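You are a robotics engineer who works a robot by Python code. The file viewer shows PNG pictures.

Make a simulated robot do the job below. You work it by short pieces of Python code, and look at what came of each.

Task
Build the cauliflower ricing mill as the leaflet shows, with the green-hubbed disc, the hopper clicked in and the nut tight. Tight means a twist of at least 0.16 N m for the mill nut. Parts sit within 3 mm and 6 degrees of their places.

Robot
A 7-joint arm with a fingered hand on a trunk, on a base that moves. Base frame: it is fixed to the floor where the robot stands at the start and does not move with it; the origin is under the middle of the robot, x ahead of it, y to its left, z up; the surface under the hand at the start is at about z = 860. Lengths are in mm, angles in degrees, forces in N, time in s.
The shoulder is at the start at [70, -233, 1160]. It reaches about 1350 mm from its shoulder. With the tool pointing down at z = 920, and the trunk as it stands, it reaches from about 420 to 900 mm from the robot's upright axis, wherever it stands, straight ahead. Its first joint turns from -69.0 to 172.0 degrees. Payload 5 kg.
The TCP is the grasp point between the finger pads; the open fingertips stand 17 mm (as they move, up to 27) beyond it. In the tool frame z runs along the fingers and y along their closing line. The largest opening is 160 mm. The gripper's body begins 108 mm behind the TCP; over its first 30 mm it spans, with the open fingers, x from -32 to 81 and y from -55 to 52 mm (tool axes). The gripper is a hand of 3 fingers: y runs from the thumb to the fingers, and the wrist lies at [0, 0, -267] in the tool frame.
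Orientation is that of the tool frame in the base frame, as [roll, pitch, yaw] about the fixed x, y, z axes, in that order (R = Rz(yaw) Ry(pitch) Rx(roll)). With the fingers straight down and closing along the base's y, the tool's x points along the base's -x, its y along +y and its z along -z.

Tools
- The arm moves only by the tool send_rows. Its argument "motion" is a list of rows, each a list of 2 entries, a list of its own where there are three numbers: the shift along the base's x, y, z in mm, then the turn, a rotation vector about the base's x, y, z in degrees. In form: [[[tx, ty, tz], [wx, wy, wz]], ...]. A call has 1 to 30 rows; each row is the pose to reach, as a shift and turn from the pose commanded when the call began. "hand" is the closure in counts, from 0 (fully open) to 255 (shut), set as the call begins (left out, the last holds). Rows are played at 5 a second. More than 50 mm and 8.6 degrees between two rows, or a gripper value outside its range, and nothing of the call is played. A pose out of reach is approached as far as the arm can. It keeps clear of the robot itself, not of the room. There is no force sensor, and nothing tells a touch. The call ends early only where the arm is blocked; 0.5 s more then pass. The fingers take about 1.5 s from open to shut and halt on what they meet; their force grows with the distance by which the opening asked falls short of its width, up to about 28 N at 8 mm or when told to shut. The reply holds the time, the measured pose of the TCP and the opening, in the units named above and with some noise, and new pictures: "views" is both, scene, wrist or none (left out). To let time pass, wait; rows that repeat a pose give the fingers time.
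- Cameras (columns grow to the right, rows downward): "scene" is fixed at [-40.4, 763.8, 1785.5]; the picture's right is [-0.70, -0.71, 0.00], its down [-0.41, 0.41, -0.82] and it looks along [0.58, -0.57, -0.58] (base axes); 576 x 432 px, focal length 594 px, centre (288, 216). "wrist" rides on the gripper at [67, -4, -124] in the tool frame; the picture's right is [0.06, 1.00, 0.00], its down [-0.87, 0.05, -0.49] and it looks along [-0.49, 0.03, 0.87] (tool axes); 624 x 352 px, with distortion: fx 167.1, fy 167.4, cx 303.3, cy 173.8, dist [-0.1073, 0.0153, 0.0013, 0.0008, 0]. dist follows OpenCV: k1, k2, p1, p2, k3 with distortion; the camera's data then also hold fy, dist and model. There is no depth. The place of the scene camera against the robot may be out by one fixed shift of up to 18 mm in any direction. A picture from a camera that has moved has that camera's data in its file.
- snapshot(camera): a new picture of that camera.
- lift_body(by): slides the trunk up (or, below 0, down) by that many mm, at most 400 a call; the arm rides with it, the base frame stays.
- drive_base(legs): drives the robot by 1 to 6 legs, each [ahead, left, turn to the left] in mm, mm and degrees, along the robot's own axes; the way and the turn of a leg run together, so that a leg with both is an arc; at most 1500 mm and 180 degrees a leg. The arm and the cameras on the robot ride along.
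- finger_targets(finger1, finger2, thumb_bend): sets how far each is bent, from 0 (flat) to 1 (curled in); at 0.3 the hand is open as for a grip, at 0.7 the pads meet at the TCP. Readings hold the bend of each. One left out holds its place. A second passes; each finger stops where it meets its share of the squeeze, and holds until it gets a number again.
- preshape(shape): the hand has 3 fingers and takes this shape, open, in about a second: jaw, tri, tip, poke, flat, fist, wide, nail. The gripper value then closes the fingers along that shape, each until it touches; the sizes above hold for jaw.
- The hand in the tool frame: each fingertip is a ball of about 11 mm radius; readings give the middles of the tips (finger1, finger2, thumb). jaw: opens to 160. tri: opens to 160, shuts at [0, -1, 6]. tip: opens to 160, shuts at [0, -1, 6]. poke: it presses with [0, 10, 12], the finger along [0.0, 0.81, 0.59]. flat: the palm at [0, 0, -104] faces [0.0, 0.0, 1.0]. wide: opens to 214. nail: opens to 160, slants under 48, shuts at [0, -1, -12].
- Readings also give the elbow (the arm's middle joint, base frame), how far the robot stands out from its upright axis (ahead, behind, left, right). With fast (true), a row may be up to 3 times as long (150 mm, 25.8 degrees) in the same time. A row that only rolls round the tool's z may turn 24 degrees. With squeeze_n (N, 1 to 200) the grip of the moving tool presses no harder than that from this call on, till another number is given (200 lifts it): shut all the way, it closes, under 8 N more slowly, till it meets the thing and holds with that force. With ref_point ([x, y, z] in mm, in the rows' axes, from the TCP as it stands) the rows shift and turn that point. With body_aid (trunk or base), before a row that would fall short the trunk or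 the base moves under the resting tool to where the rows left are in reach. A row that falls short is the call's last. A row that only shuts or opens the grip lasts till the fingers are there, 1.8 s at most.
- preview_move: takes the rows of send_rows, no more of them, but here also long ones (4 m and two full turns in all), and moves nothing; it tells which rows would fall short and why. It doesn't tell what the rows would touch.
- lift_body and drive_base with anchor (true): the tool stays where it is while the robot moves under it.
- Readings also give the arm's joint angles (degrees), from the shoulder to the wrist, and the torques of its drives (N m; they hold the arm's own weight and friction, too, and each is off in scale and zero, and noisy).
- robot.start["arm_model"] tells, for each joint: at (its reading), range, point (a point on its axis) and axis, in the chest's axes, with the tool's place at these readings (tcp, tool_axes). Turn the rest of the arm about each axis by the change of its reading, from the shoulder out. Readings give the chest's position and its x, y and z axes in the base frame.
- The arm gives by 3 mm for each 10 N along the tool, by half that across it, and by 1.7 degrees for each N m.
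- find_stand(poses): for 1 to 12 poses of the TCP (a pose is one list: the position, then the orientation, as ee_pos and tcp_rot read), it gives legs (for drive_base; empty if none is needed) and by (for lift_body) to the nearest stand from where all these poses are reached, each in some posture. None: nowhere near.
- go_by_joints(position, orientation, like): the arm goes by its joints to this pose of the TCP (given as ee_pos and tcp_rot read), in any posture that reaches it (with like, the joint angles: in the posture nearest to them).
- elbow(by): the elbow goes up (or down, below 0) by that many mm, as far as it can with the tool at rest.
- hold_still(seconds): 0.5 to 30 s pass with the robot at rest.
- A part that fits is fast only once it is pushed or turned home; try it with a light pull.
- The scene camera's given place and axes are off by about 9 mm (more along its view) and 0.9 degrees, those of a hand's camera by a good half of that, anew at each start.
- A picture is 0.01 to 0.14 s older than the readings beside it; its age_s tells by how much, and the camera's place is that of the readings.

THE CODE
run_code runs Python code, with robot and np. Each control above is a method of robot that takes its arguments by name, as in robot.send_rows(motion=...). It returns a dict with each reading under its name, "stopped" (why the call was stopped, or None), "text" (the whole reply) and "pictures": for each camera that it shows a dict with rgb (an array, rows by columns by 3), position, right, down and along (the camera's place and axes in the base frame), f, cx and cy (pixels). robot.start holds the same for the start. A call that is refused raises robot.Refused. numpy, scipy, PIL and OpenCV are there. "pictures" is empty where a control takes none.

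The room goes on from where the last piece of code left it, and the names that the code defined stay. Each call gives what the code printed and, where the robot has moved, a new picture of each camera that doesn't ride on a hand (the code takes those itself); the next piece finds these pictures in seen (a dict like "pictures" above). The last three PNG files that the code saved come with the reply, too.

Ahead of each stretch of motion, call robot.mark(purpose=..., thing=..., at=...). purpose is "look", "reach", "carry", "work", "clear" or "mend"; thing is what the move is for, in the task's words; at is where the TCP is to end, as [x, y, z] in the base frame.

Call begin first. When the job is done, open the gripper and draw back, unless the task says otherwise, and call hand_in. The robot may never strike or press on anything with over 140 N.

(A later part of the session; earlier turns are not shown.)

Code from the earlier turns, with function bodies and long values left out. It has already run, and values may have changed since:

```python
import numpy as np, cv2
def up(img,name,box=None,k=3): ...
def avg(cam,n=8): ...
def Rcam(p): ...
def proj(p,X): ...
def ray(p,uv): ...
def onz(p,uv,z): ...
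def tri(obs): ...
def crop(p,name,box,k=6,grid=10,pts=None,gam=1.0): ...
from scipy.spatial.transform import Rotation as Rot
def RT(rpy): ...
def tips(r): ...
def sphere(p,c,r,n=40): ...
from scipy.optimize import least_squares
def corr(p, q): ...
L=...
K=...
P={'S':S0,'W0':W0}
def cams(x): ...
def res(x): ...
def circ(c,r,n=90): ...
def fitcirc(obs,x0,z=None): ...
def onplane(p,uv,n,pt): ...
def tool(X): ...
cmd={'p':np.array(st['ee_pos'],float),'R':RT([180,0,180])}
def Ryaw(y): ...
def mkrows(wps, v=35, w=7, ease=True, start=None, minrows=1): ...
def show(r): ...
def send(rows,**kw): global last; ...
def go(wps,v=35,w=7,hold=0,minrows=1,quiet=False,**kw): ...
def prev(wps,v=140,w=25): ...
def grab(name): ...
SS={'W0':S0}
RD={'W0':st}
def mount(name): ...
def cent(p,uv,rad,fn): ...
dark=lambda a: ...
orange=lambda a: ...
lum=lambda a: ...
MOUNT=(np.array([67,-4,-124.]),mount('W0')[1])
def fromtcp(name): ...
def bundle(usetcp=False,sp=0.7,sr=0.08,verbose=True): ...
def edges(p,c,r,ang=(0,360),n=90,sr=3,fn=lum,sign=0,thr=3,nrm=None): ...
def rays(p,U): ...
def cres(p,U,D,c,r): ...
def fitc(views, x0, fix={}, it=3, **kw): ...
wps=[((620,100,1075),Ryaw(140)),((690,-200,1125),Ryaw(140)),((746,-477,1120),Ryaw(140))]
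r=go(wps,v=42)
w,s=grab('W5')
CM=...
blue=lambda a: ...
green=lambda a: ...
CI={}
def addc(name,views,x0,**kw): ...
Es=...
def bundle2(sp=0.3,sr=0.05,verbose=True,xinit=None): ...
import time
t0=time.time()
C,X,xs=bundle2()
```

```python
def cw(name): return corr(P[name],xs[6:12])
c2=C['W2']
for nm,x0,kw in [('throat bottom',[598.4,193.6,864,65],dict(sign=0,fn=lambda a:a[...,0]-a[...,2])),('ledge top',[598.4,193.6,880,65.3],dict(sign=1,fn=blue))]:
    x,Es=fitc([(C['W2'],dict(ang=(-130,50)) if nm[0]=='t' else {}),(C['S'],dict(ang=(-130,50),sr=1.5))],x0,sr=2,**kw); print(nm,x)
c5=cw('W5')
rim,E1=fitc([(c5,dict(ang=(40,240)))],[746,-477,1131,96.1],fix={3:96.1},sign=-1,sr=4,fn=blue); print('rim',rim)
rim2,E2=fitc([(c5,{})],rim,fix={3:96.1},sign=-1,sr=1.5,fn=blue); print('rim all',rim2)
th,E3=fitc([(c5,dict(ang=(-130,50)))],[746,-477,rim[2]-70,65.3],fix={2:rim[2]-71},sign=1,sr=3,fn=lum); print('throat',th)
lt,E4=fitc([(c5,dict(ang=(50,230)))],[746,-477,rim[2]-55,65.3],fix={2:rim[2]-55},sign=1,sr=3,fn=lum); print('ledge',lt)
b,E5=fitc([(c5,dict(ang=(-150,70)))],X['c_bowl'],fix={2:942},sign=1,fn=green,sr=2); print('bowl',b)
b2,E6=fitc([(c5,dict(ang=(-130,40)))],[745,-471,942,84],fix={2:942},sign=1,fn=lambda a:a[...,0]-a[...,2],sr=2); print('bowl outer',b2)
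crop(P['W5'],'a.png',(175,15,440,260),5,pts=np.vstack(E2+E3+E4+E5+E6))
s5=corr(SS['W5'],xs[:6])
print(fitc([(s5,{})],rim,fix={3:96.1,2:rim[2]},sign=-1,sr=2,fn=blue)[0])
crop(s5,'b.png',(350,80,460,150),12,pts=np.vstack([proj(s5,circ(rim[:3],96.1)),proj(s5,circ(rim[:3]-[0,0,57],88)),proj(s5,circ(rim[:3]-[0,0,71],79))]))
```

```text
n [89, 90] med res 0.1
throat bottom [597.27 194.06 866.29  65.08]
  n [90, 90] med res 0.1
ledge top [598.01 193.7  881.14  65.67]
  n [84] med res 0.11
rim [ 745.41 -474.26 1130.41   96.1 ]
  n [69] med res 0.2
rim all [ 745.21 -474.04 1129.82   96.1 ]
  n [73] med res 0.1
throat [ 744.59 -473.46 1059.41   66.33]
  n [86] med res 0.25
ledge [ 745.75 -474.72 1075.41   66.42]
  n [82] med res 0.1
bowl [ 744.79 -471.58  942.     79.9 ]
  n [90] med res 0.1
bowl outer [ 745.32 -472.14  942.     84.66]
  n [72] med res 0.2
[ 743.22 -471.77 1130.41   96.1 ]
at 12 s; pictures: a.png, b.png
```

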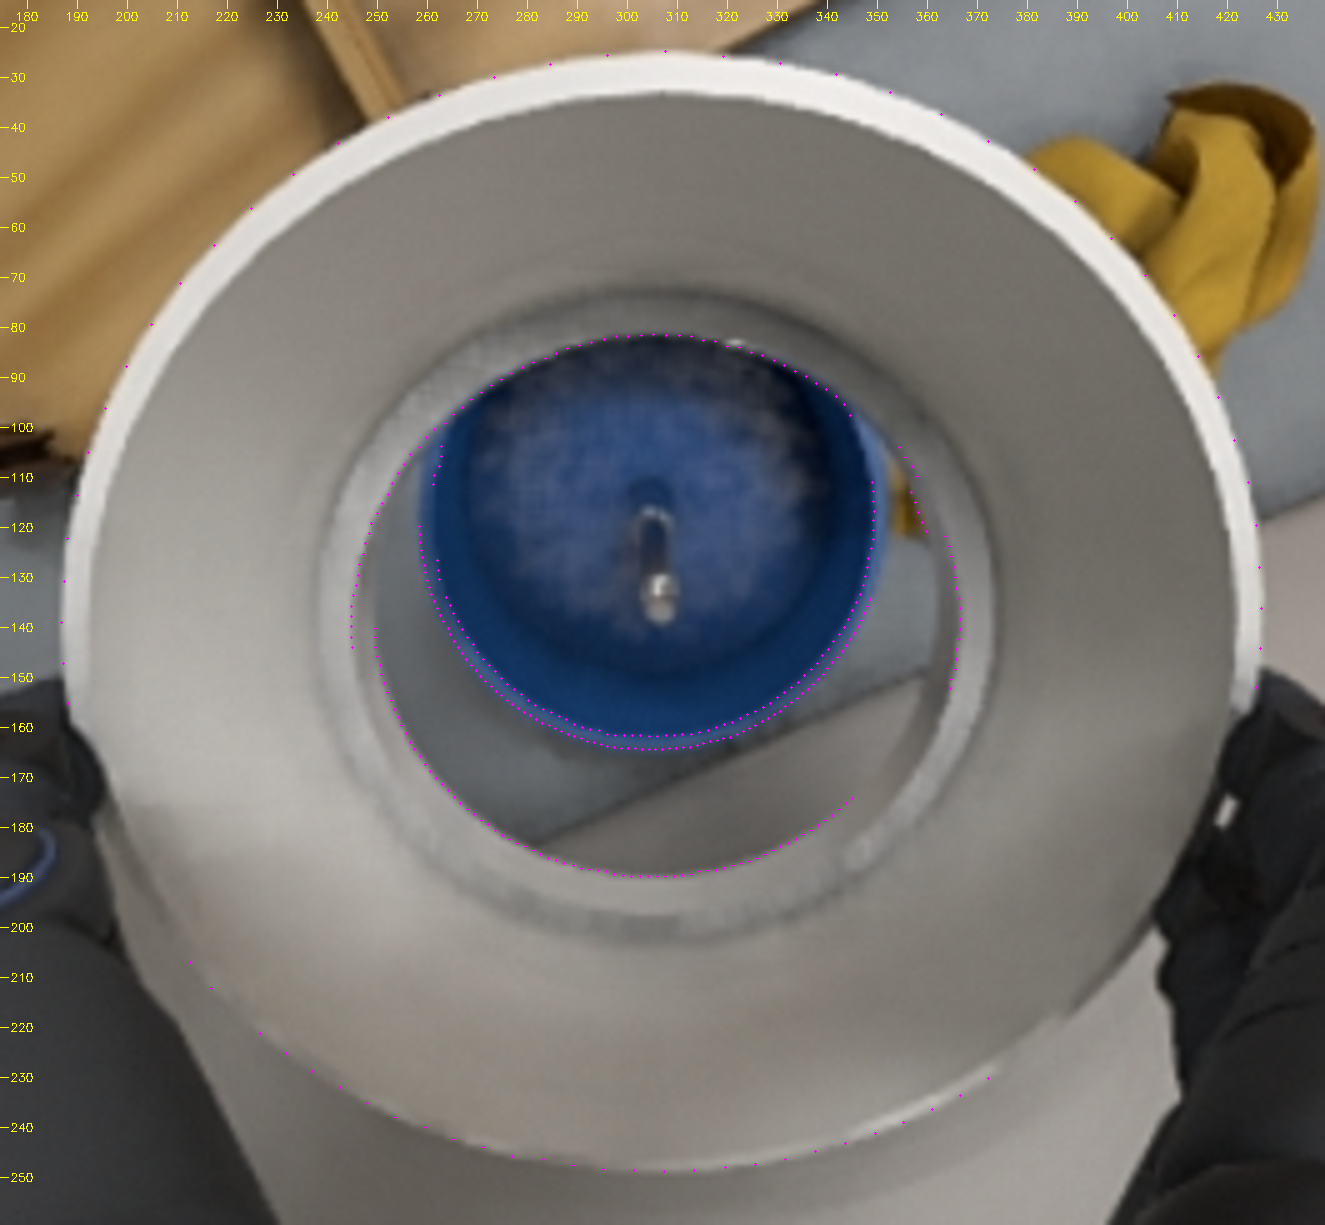

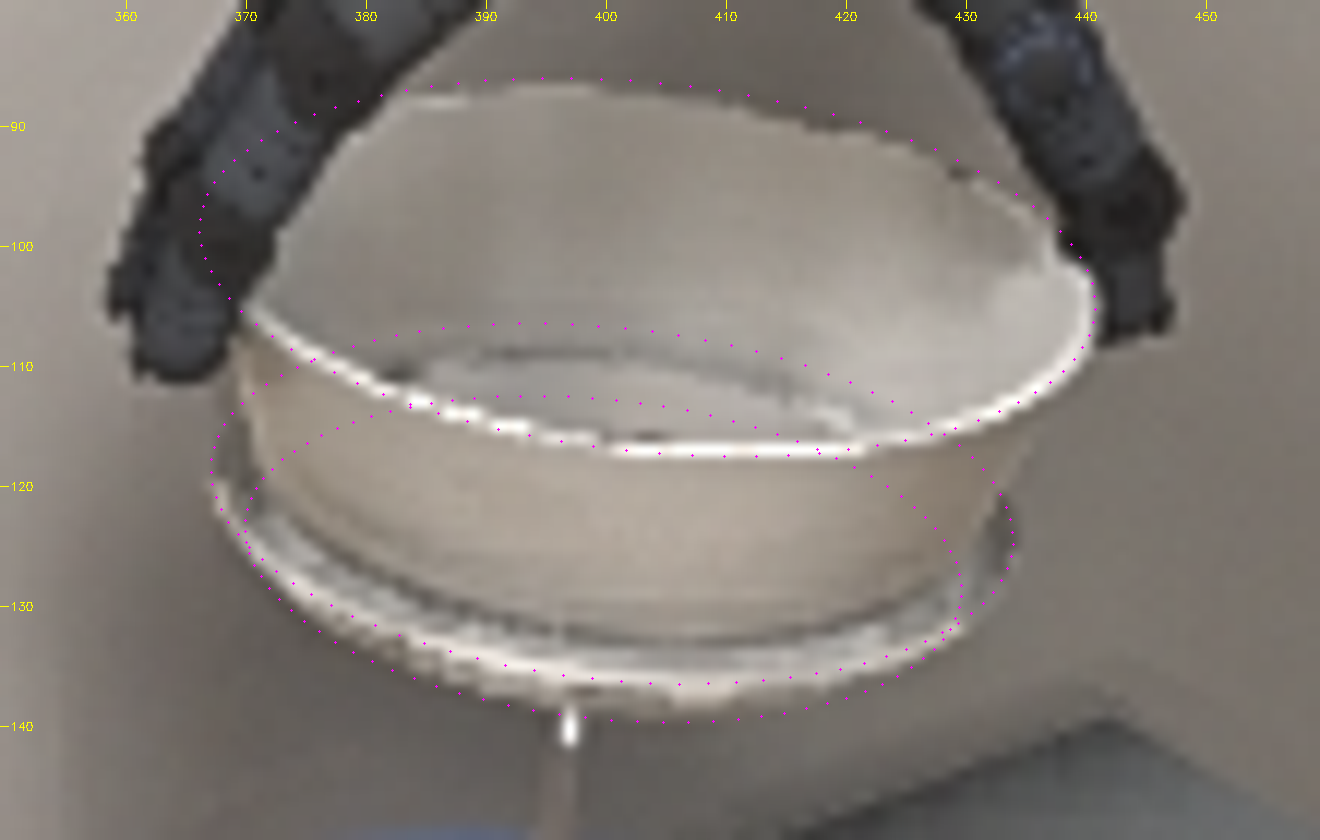

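```python
r=go([((745.8,-474.6,1008),Ryaw(140))],v=26)
w,s=grab('W6'); c6=cw('W6')
def camtcp(name):
    Rt=Rcam(P[name]).T@MOUNT[1]; return P[name]['position']-Rt@np.array([65.5,-3.9,-126.6])
print('camtcp',camtcp('W6'))
rim6,E1=fitc([(c6,dict(ang=(40,240)))],[745,-472,1019,96.1],fix={3:96.1},sign=-1,sr=4,fn=blue); print('rim',rim6)
crop(w,'a.png',(235,65,380,210),8,pts=np.vstack([proj(c6,[[745,-471.8,z] for z in (865,932,1032)]),proj(c6,circ([745,-471.8,932],8,20)),proj(c6,circ([745,-471.8,865],80))]))
crop(s,'b.png',(345,100,455,215),10)
```

```text
t 14.1 pos [745.3, -473.0, 1009.7] rot [-179.9, 0.0, 139.9] open 192.7 stop None
  q [140.8, 47.5, -142.7, 99.9, -73.8, 28.9, 81.2] tau [37.72, -21.65, 15.5, -8.36, 0.1, 0.38, -0.25] tips [[14.4, 105.4, -2.7], [-15.0, 104.6, -2.8], [0.2, -104.6, -4.3]]
  cmd [ 745.8 -474.6 1008. ] err [-0.5  1.6  1.7]
camtcp [ 744.08 -473.01 1007.71]
  n [84] med res 0.1
rim [ 743.39 -470.71 1019.48   96.1 ]
at 14 s; pictures: scene, a.png, b.png
```

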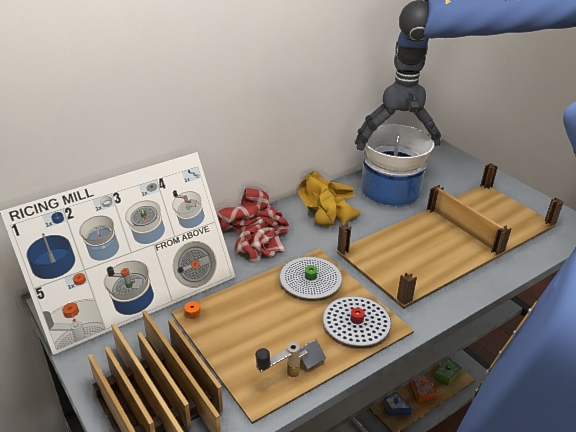

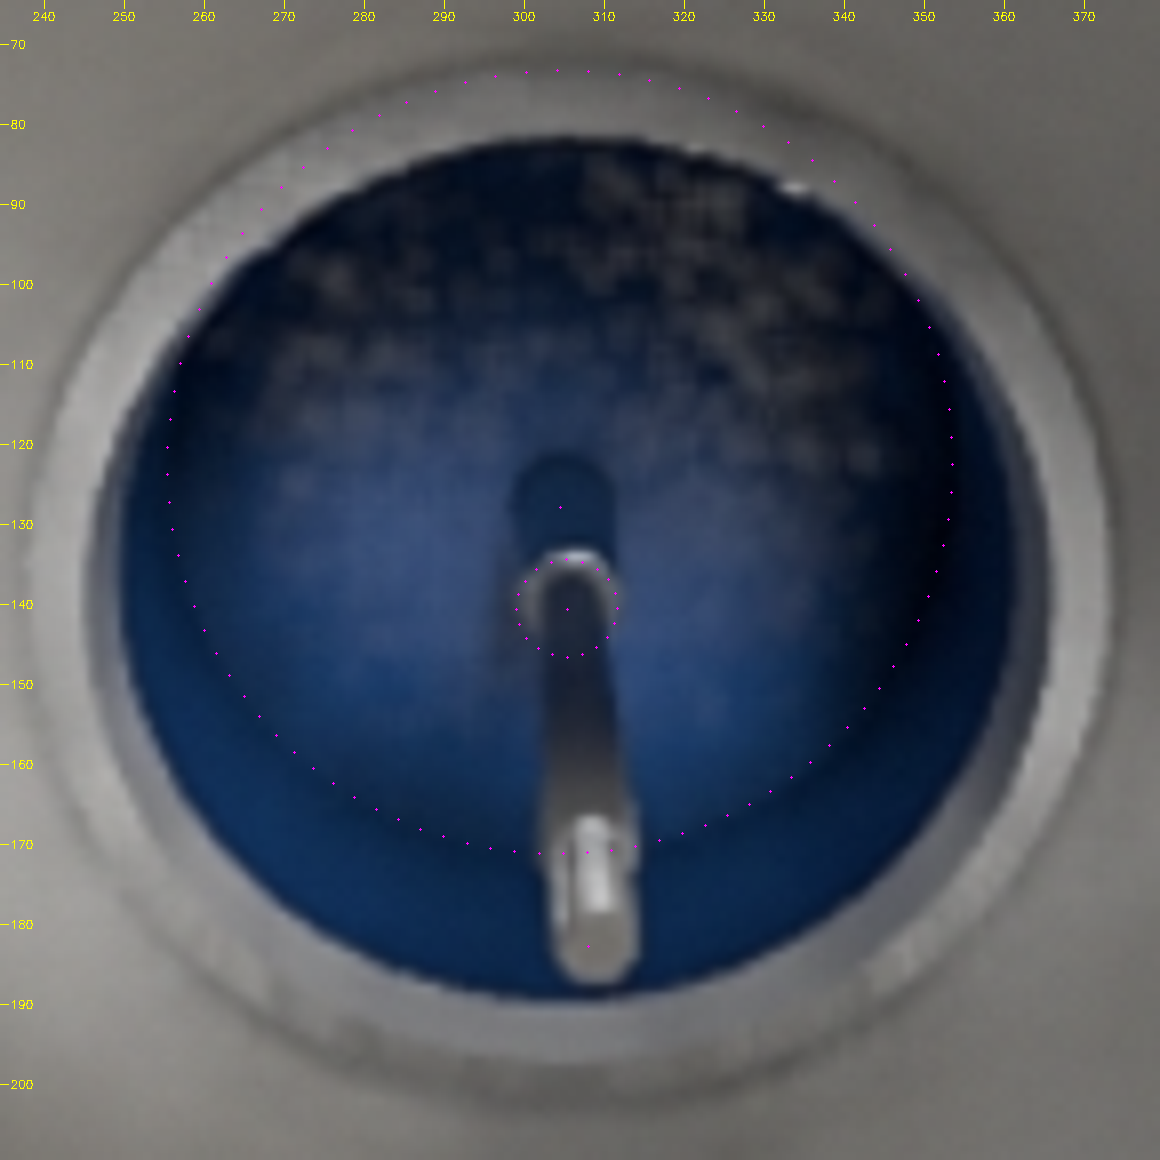

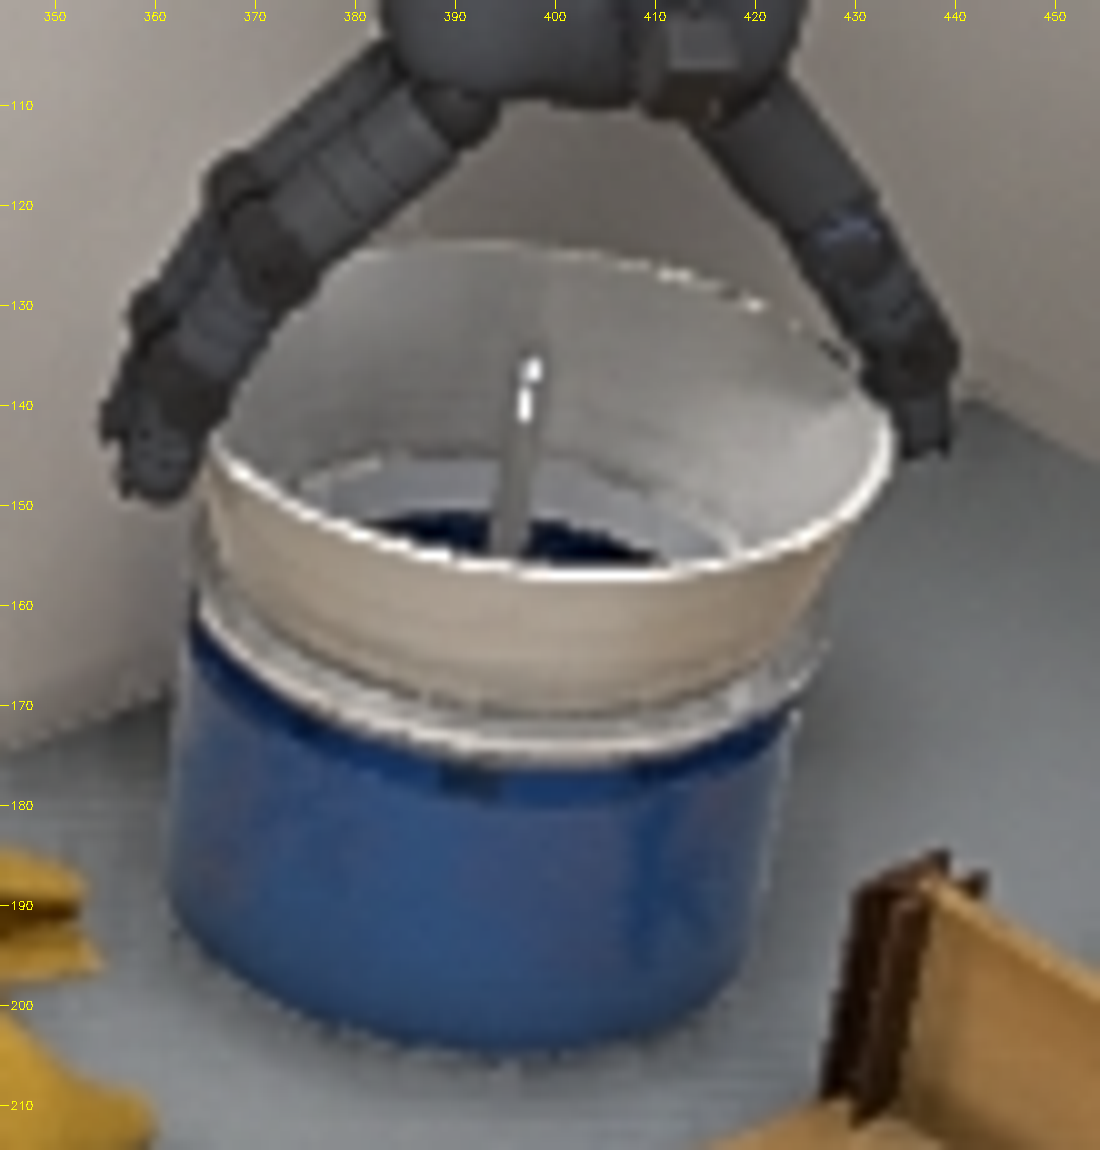

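```python
robot.mark(purpose='work',thing='hopper',at=[746,-474,988])
r=send([[[0.8,-0.3,z],[0,0,0]] for z in (-3,-7,-11,-14,-17,-19,-21)]); show(r)
def hopstate(name,z0):
    c=cw(name)
    rim,E1=fitc([(c,dict(ang=(40,240)))],[745,-472,z0,96.1],fix={3:96.1},sign=-1,sr=4,fn=blue)
    print(name,'cmd',cmd['p'],'camtcp',camtcp(name),'rim',rim,'rim-tcp',rim[2]-camtcp(name)[2])
    return rim
w,s=grab('W7'); rim=hopstate('W7',1002); c=cw('W7')
crop(w,'a.png',(235,65,380,220),8,pts=np.vstack([proj(c,[[745,-471.8,z] for z in (865,932,1032)]),proj(c,circ([745,-471.8,932],8,20))]))
crop(s,'b.png',(345,100,455,215),10)
```

```text
t 15.9 pos [745.7, -475.0, 989.9] rot [-179.7, 0.0, 140.0] open 192.4 stop None
  q [138.8, 48.3, -141.6, 100.1, -73.7, 27.2, 81.6] tau [35.31, -19.7, 13.35, -7.06, -0.38, 0.16, -0.25] tips [[14.4, 105.4, -2.7], [-14.6, 105.2, -2.7], [0.2, -104.6, -4.3]]
  n [87] med res 0.11
W7 cmd [ 746.6 -474.9  987. ] camtcp [ 746.62 -474.62  988.23] rim [ 746.04 -472.31 1000.02   96.1 ] rim-tcp 11.782389872729254
at 16 s; pictures: scene, a.png, b.png
```

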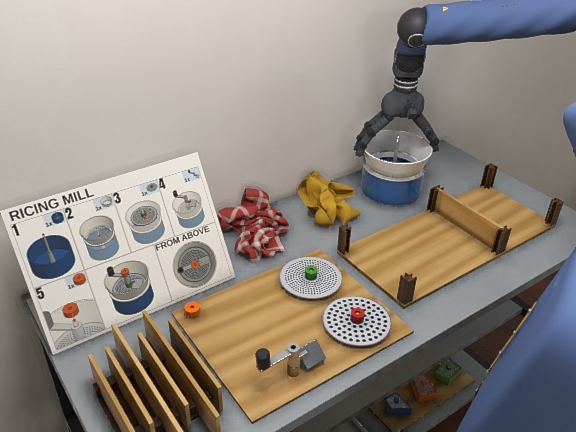

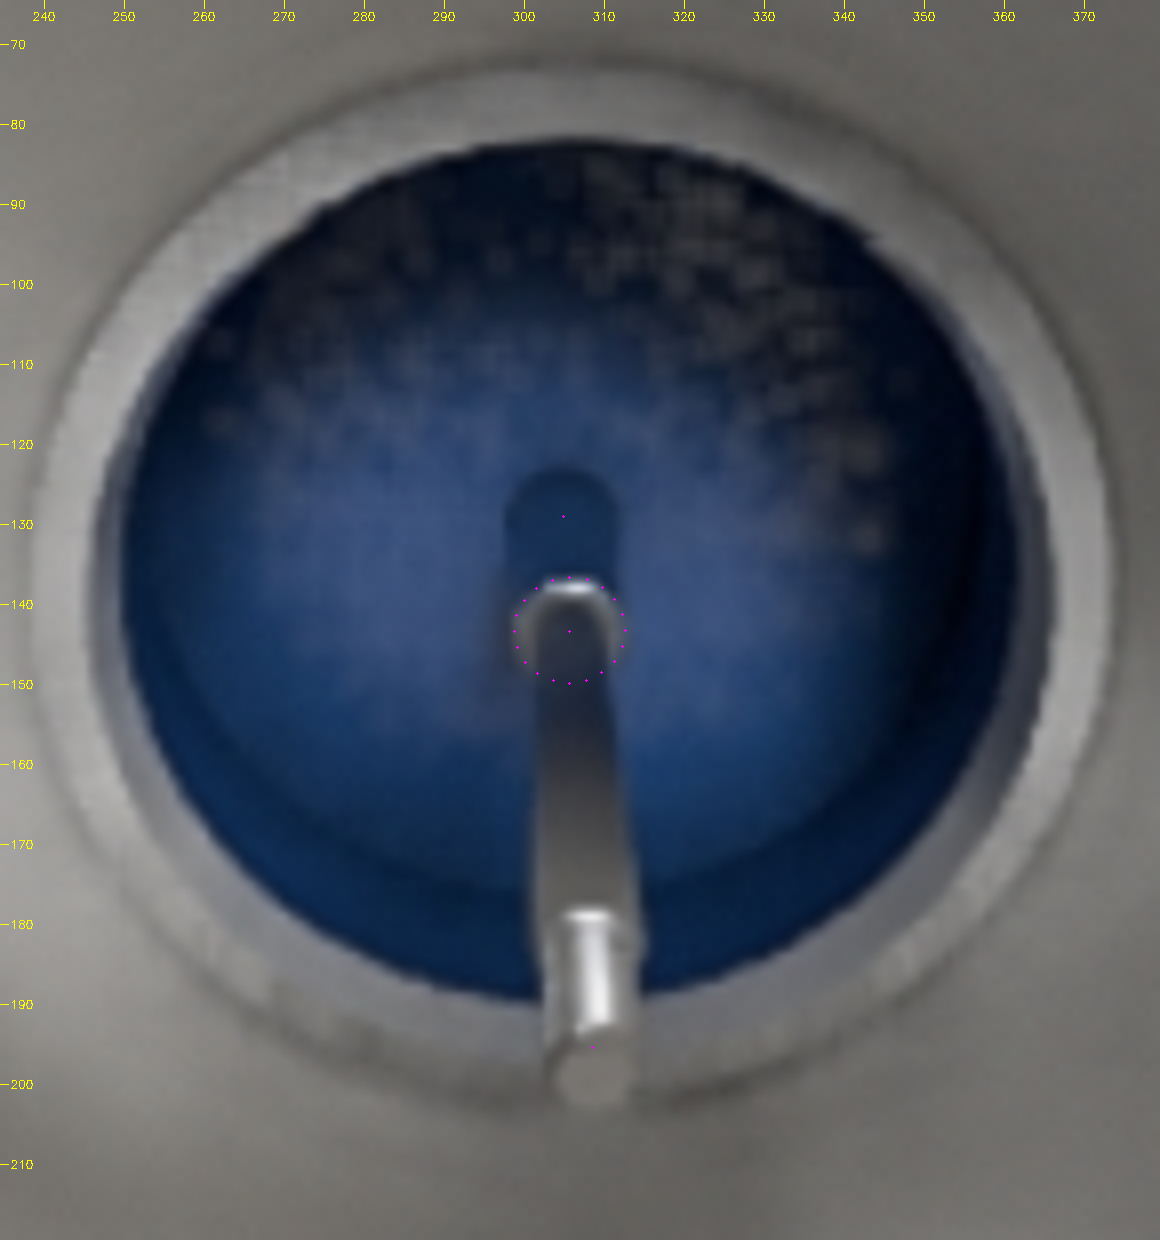

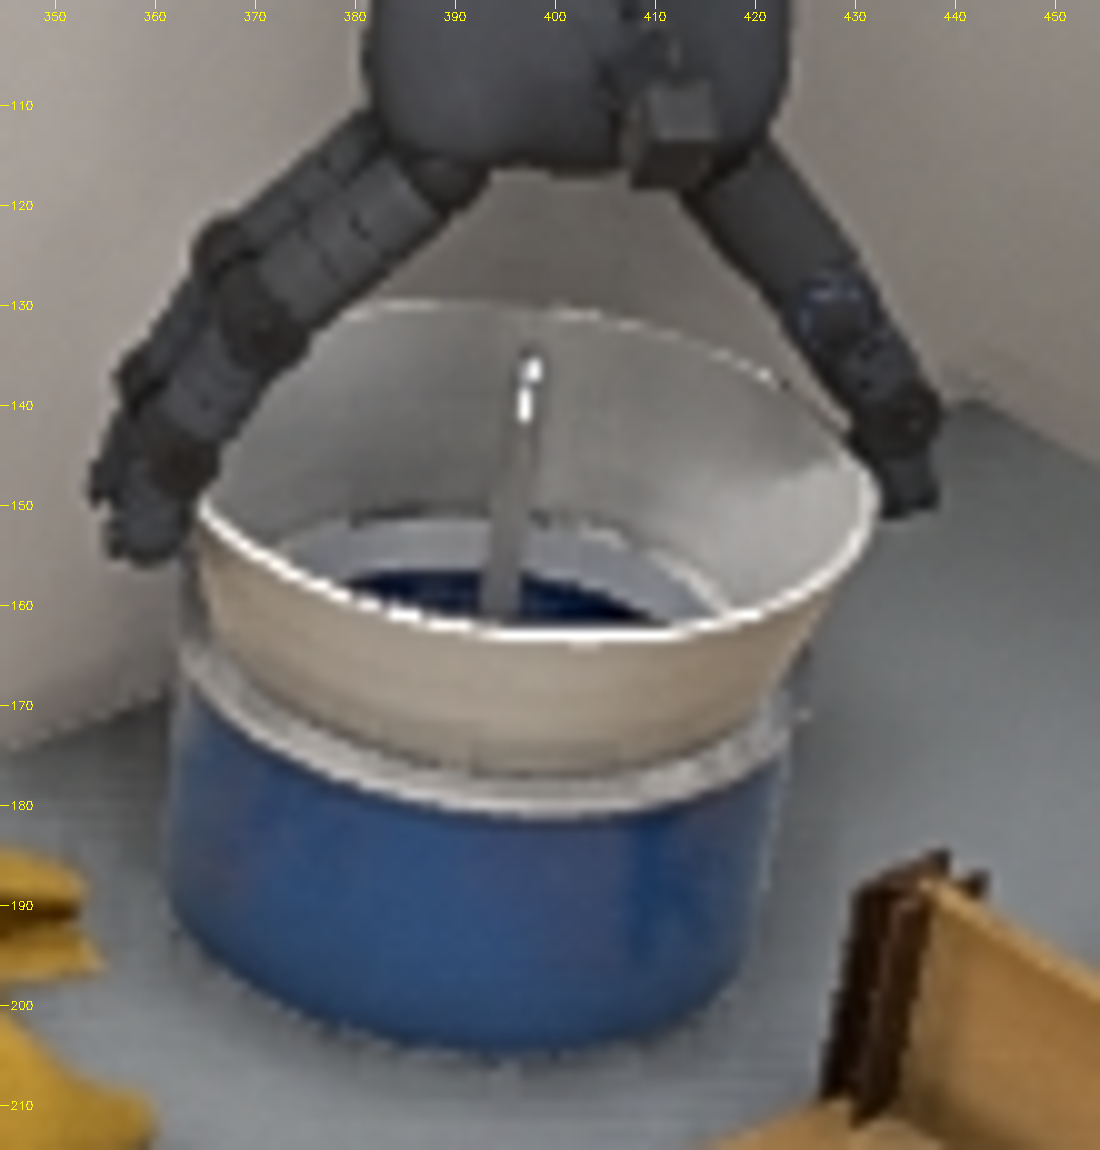

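```python
AM=robot.start['arm_model']
def fk(q):
    pts=np.array(AM['point'],float); ax=np.array(AM['axis'],float); ax/=np.linalg.norm(ax,axis=1)[:,None]
    tcp=np.array(AM['tcp'],float); Rr=np.eye(3)
    for i in range(7):
        Ri=Rot.from_rotvec(ax[i]*np.radians(q[i]-AM['at'][i])).as_matrix(); o=pts[i].copy()
        pts[i+1:]=(pts[i+1:]-o)@Ri.T+o; ax[i+1:]=ax[i+1:]@Ri.T; tcp=Ri@(tcp-o)+o; Rr=Ri@Rr
    J=np.vstack([np.cross(ax,(tcp-pts)/1000).T,ax.T])
    return tcp,J
def wrench(r,r0):
    _,J=fk(r['joint angles']); d=np.array(r['joint torques'])-np.array(r0['joint torques'])
    sg=np.array([1,1,.6,.4,.1,.1,.05])
    A=np.vstack([J.T/sg[:,None],np.diag([1/50]*3+[1/1.]*3)]); b=np.r_[d/sg,np.zeros(6)]
    return np.linalg.lstsq(A,b,rcond=None)[0]   # wrench the tool applies
print('W7',wrench(RD['W7'],RD['W6']))
r=send([[[0,0,z],[0,0,0]] for z in (-2.5,-5,-7.5,-9.5,-9.5)]); show(r); print(wrench(r,RD['W6']))
w,s=grab('W8'); rim=hopstate('W8',1000); c=cw('W8')
crop(w,'a.png',(235,65,380,220),8,pts=np.vstack([proj(c,[[745,-471.8,z] for z in (865,932,1032)]),proj(c,circ([745,-471.8,932],8,20))]))
crop(s,'b.png',(345,100,455,215),10)
```

```text
W7 [-2.68 -1.13 -4.11 -0.03 -0.67  0.01]
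t 17.0 pos [745.6, -472.4, 989.3] rot [180.0, 0.2, 140.0] open 193.7 stop None
  q [138.4, 48.4, -141.4, 99.9, -73.5, 27.0, 81.5] tau [21.64, -17.73, 6.43, -1.76, 0.0, 0.34, -0.17] tips [[14.4, 105.4, -2.7], [-15.1, 103.9, -2.5], [0.3, -105.9, -5.3]]
[ -2.52   2.09 -24.27  -0.63  -0.74  -0.08]
  n [84] med res 0.1
W8 cmd [ 746.6 -474.9  977.5] camtcp [ 745.6  -474.3   987.45] rim [ 744.71 -472.25 1000.32   96.1 ] rim-tcp 12.867805489696707
at 17 s; pictures: scene, a.png, b.png
```

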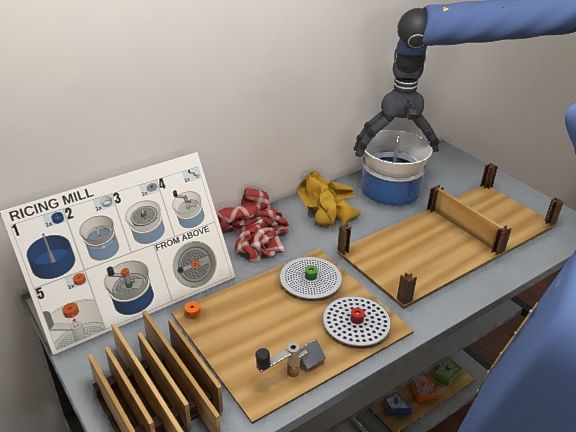

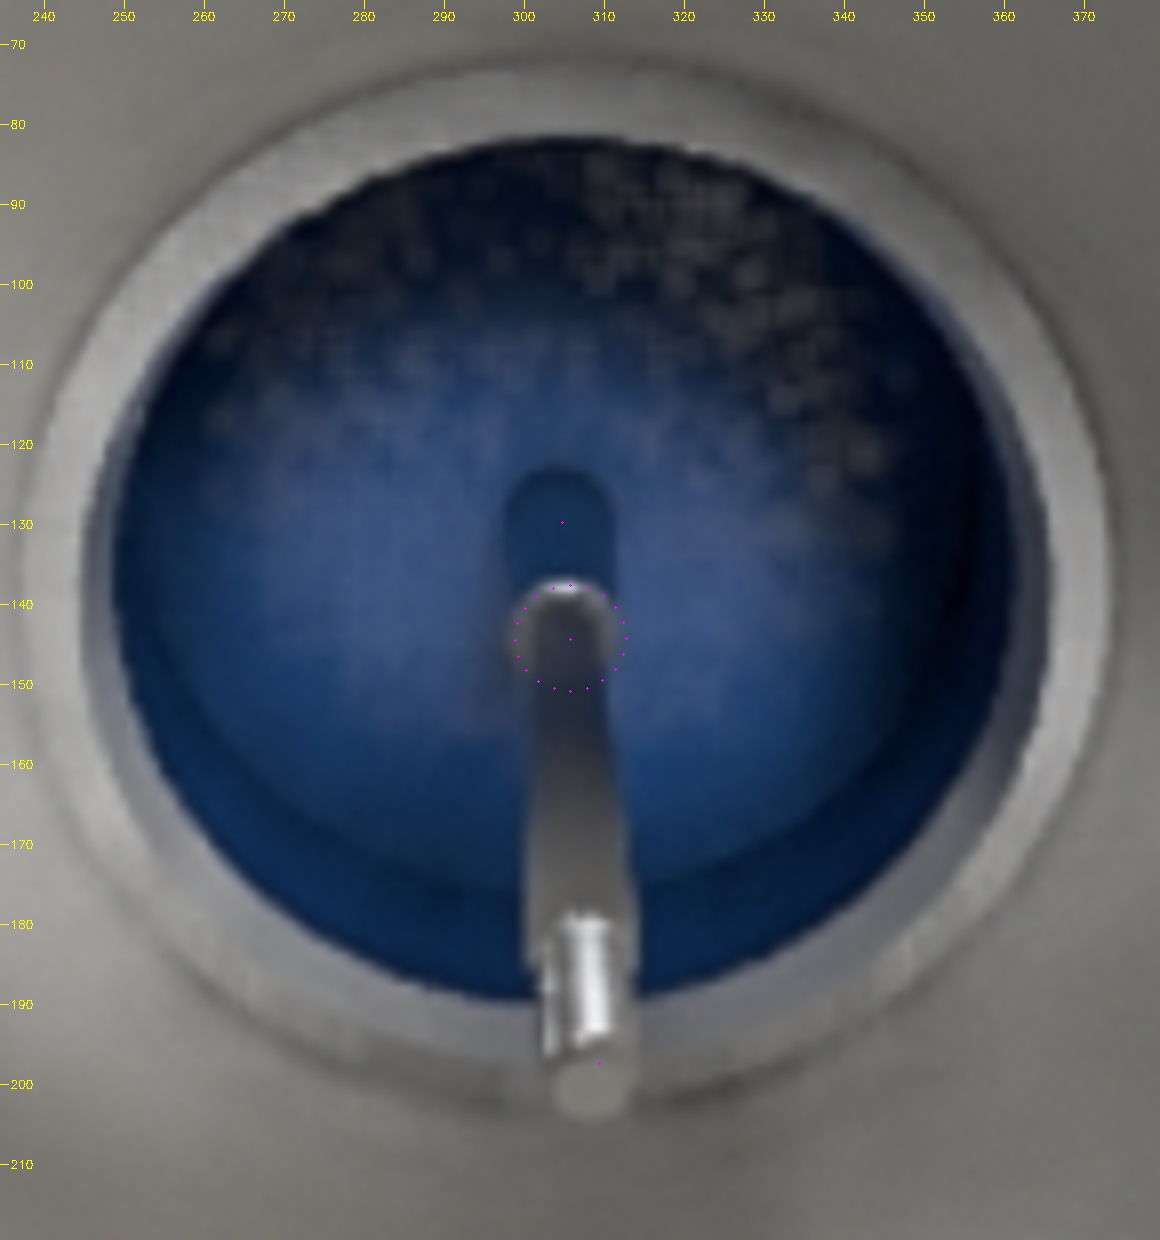

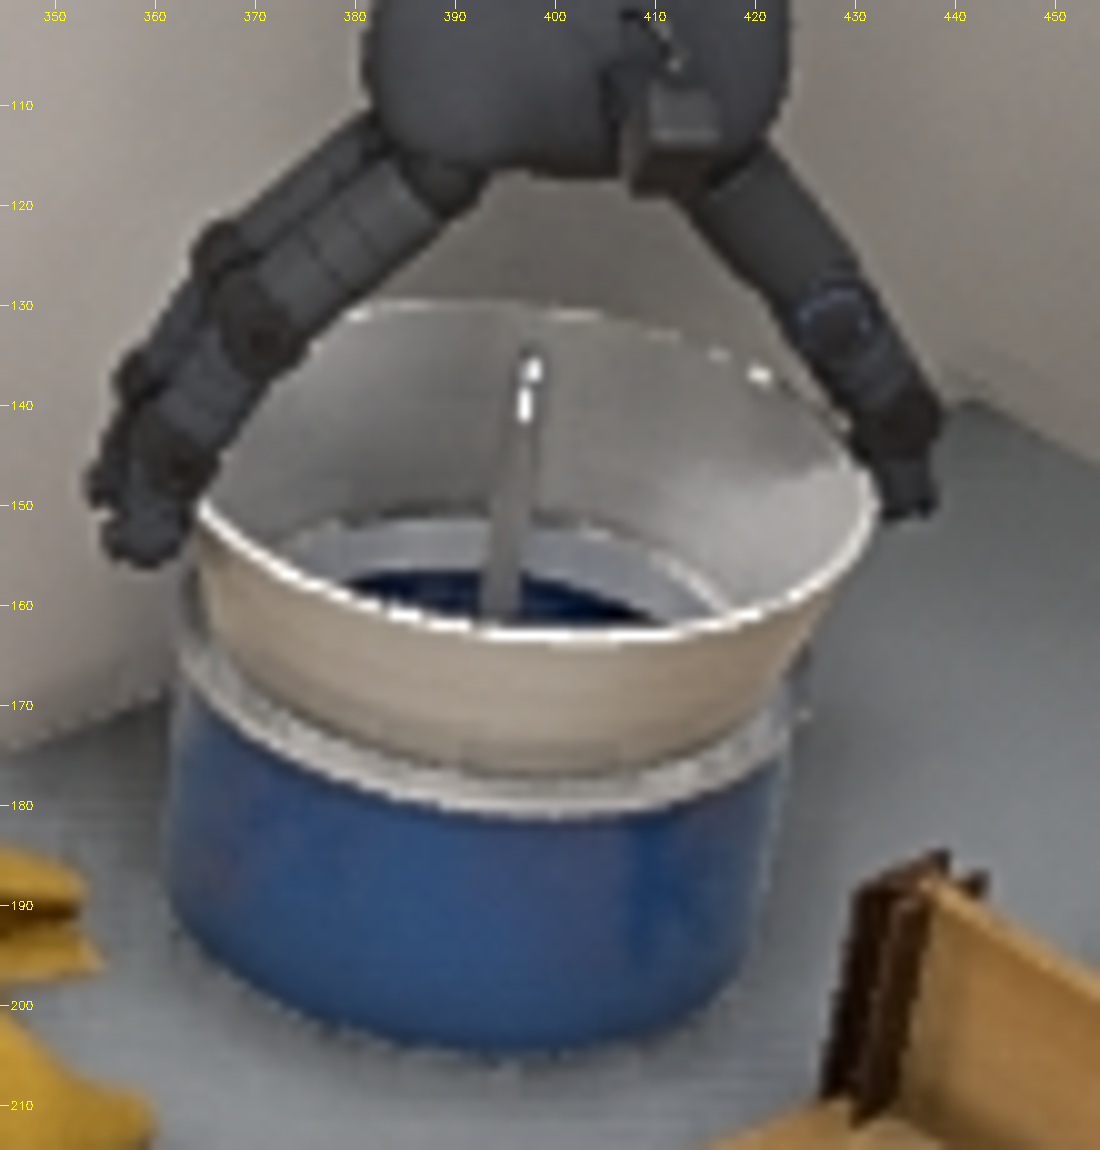

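```python
r=send([[[0,0,z],[0,0,0]] for z in (-2.5,-4.5,-4.5)]); show(r); print(wrench(r,RD['W6']))
grab('W9'); hopstate('W9',1000)
r=send([[[-0.5,0.3,z],[0,0,0]] for z in (6,12,16,18.5,20)]); show(r); print(wrench(r,RD['W6']))
w,s=grab('W10'); rim=hopstate('W10',1002); c=cw('W10')
crop(w,'a.png',(235,65,380,220),8,pts=np.vstack([proj(c,[[745,-471.8,z] for z in (865,932,1032)]),proj(c,circ([745,-471.8,932],8,20))]))
crop(s,'b.png',(345,100,455,215),10)
```

```text
t 17.8 pos [747.6, -473.1, 989.9] rot [179.9, 0.2, 140.0] open 195.8 stop None
  q [138.2, 48.4, -141.2, 99.8, -73.3, 26.9, 81.6] tau [16.41, -16.34, 3.41, 0.49, 0.49, 0.44, -0.17] tips [[15.2, 103.0, -3.0], [-15.1, 103.7, -2.6], [-0.1, -107.1, -5.9]]
[ -2.88   3.22 -33.15  -0.52  -1.2   -0.08]
  n [84] med res 0.1
W9 cmd [ 746.6 -474.9  973. ] camtcp [ 747.55 -472.25  987.23] rim [ 745.95 -471.02 1000.8    96.1 ] rim-tcp 13.567461701170828
t 19.3 pos [745.7, -473.2, 991.1] rot [-179.8, -0.1, 140.1] open 191.9 stop None
  q [138.8, 48.7, -140.9, 100.4, -74.3, 27.0, 81.6] tau [43.89, -22.78, 17.9, -7.61, -2.0, 1.31, -0.18] tips [[14.6, 104.7, -2.7], [-15.5, 105.2, -2.5], [0.6, -105.3, -4.0]]
[-8.27  0.4  10.55 -0.51 -0.29 -0.07]
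  n [87] med res 0.11
W10 cmd [ 746.1 -474.6  993. ] camtcp [ 745.97 -474.41  989.18] rim [ 745.52 -472.13 1000.45   96.1 ] rim-tcp 11.269640829866034
at 19 s; pictures: scene, a.png, b.png
```

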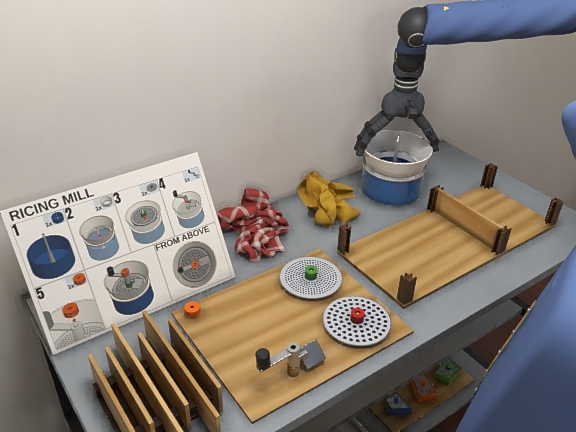

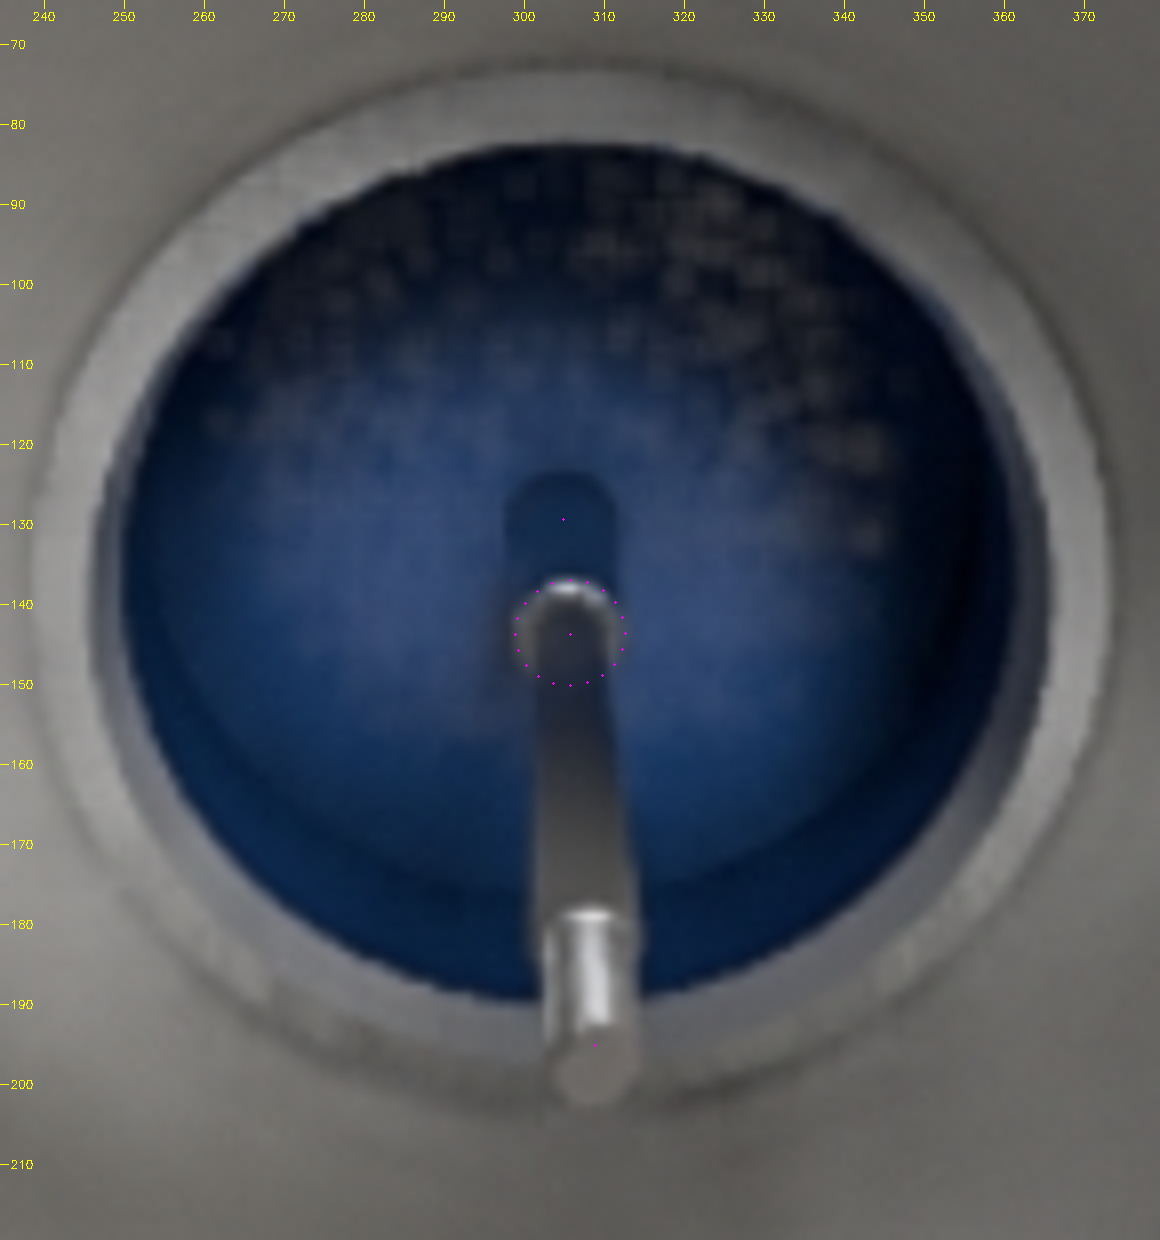

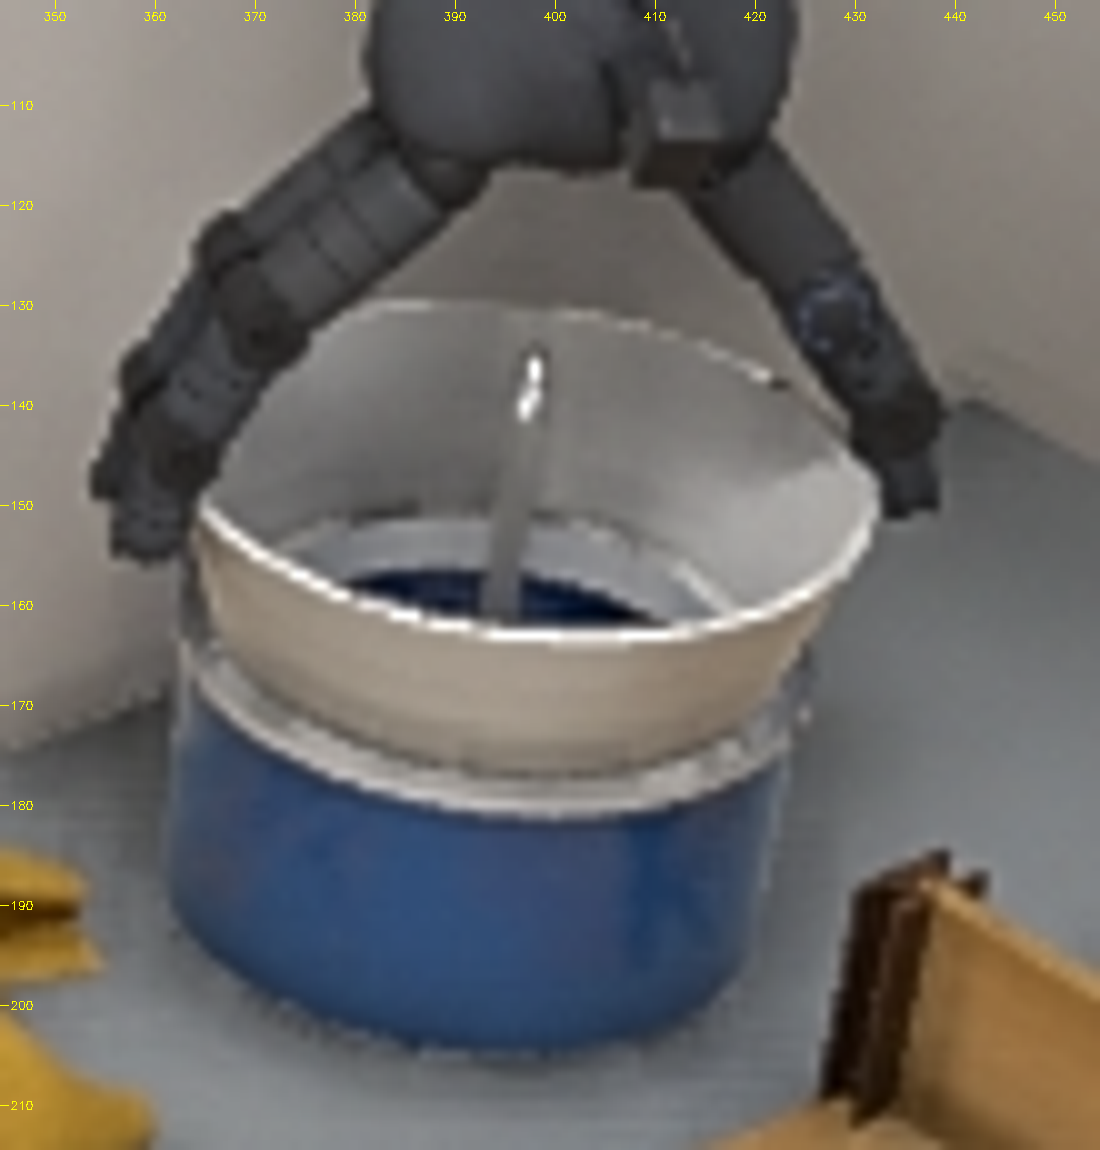

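```python
robot.mark(purpose='clear',thing='hopper',at=[746,-474.5,1068])
rows=[[[0,0,z],[0,0,0]] for z in (-4,-4,-3,4,20,44,66,75)]
r=send(rows,hand=0); show(r)
w,s=grab('W11')
r=robot.preshape(shape='jaw'); show(r); last=r
w,s=grab('W12')
hopstate('W11',1000); hopstate('W12',1000)
crop(w,'a.png',(200,30,420,230),6)
crop(s,'b.png',(335,40,475,215),7)
```

```text
t 21.3 pos [744.9, -473.3, 1070.2] rot [179.9, 0.0, 139.9] open 212.3 stop None
  q [143.8, 46.2, -141.2, 97.1, -78.8, 32.5, 78.0] tau [35.44, -22.8, 14.63, -8.29, -0.06, 0.38, -0.26] tips [[14.4, 116.5, -10.7], [-14.8, 118.0, -12.1], [0.4, -119.1, -15.4]]
t 22.2 pos [744.7, -473.1, 1070.1] rot [179.9, 0.0, 139.9] open 160.3 stop None
  q [143.8, 46.2, -141.2, 97.2, -78.8, 32.5, 78.0] tau [35.78, -21.9, 14.7, -8.12, 0.0, 0.34, -0.24] tips [[14.3, 91.9, 6.1], [-15.5, 90.9, 5.1], [-0.1, -92.1, 3.9]]
  n [90] med res 0.1
W11 cmd [ 746.1 -474.6 1068. ] camtcp [ 745.65 -474.8  1067.58] rim [ 746.46 -472.45 1000.1    96.1 ] rim-tcp -67.47951120979917
  n [90] med res 0.09
W12 cmd [ 746.1 -474.6 1068. ] camtcp [ 745.5  -474.56 1067.57] rim [ 746.49 -472.22 1000.41   96.1 ] rim-tcp -67.16047975110325
at 22 s; pictures: scene, a.png, b.png
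```

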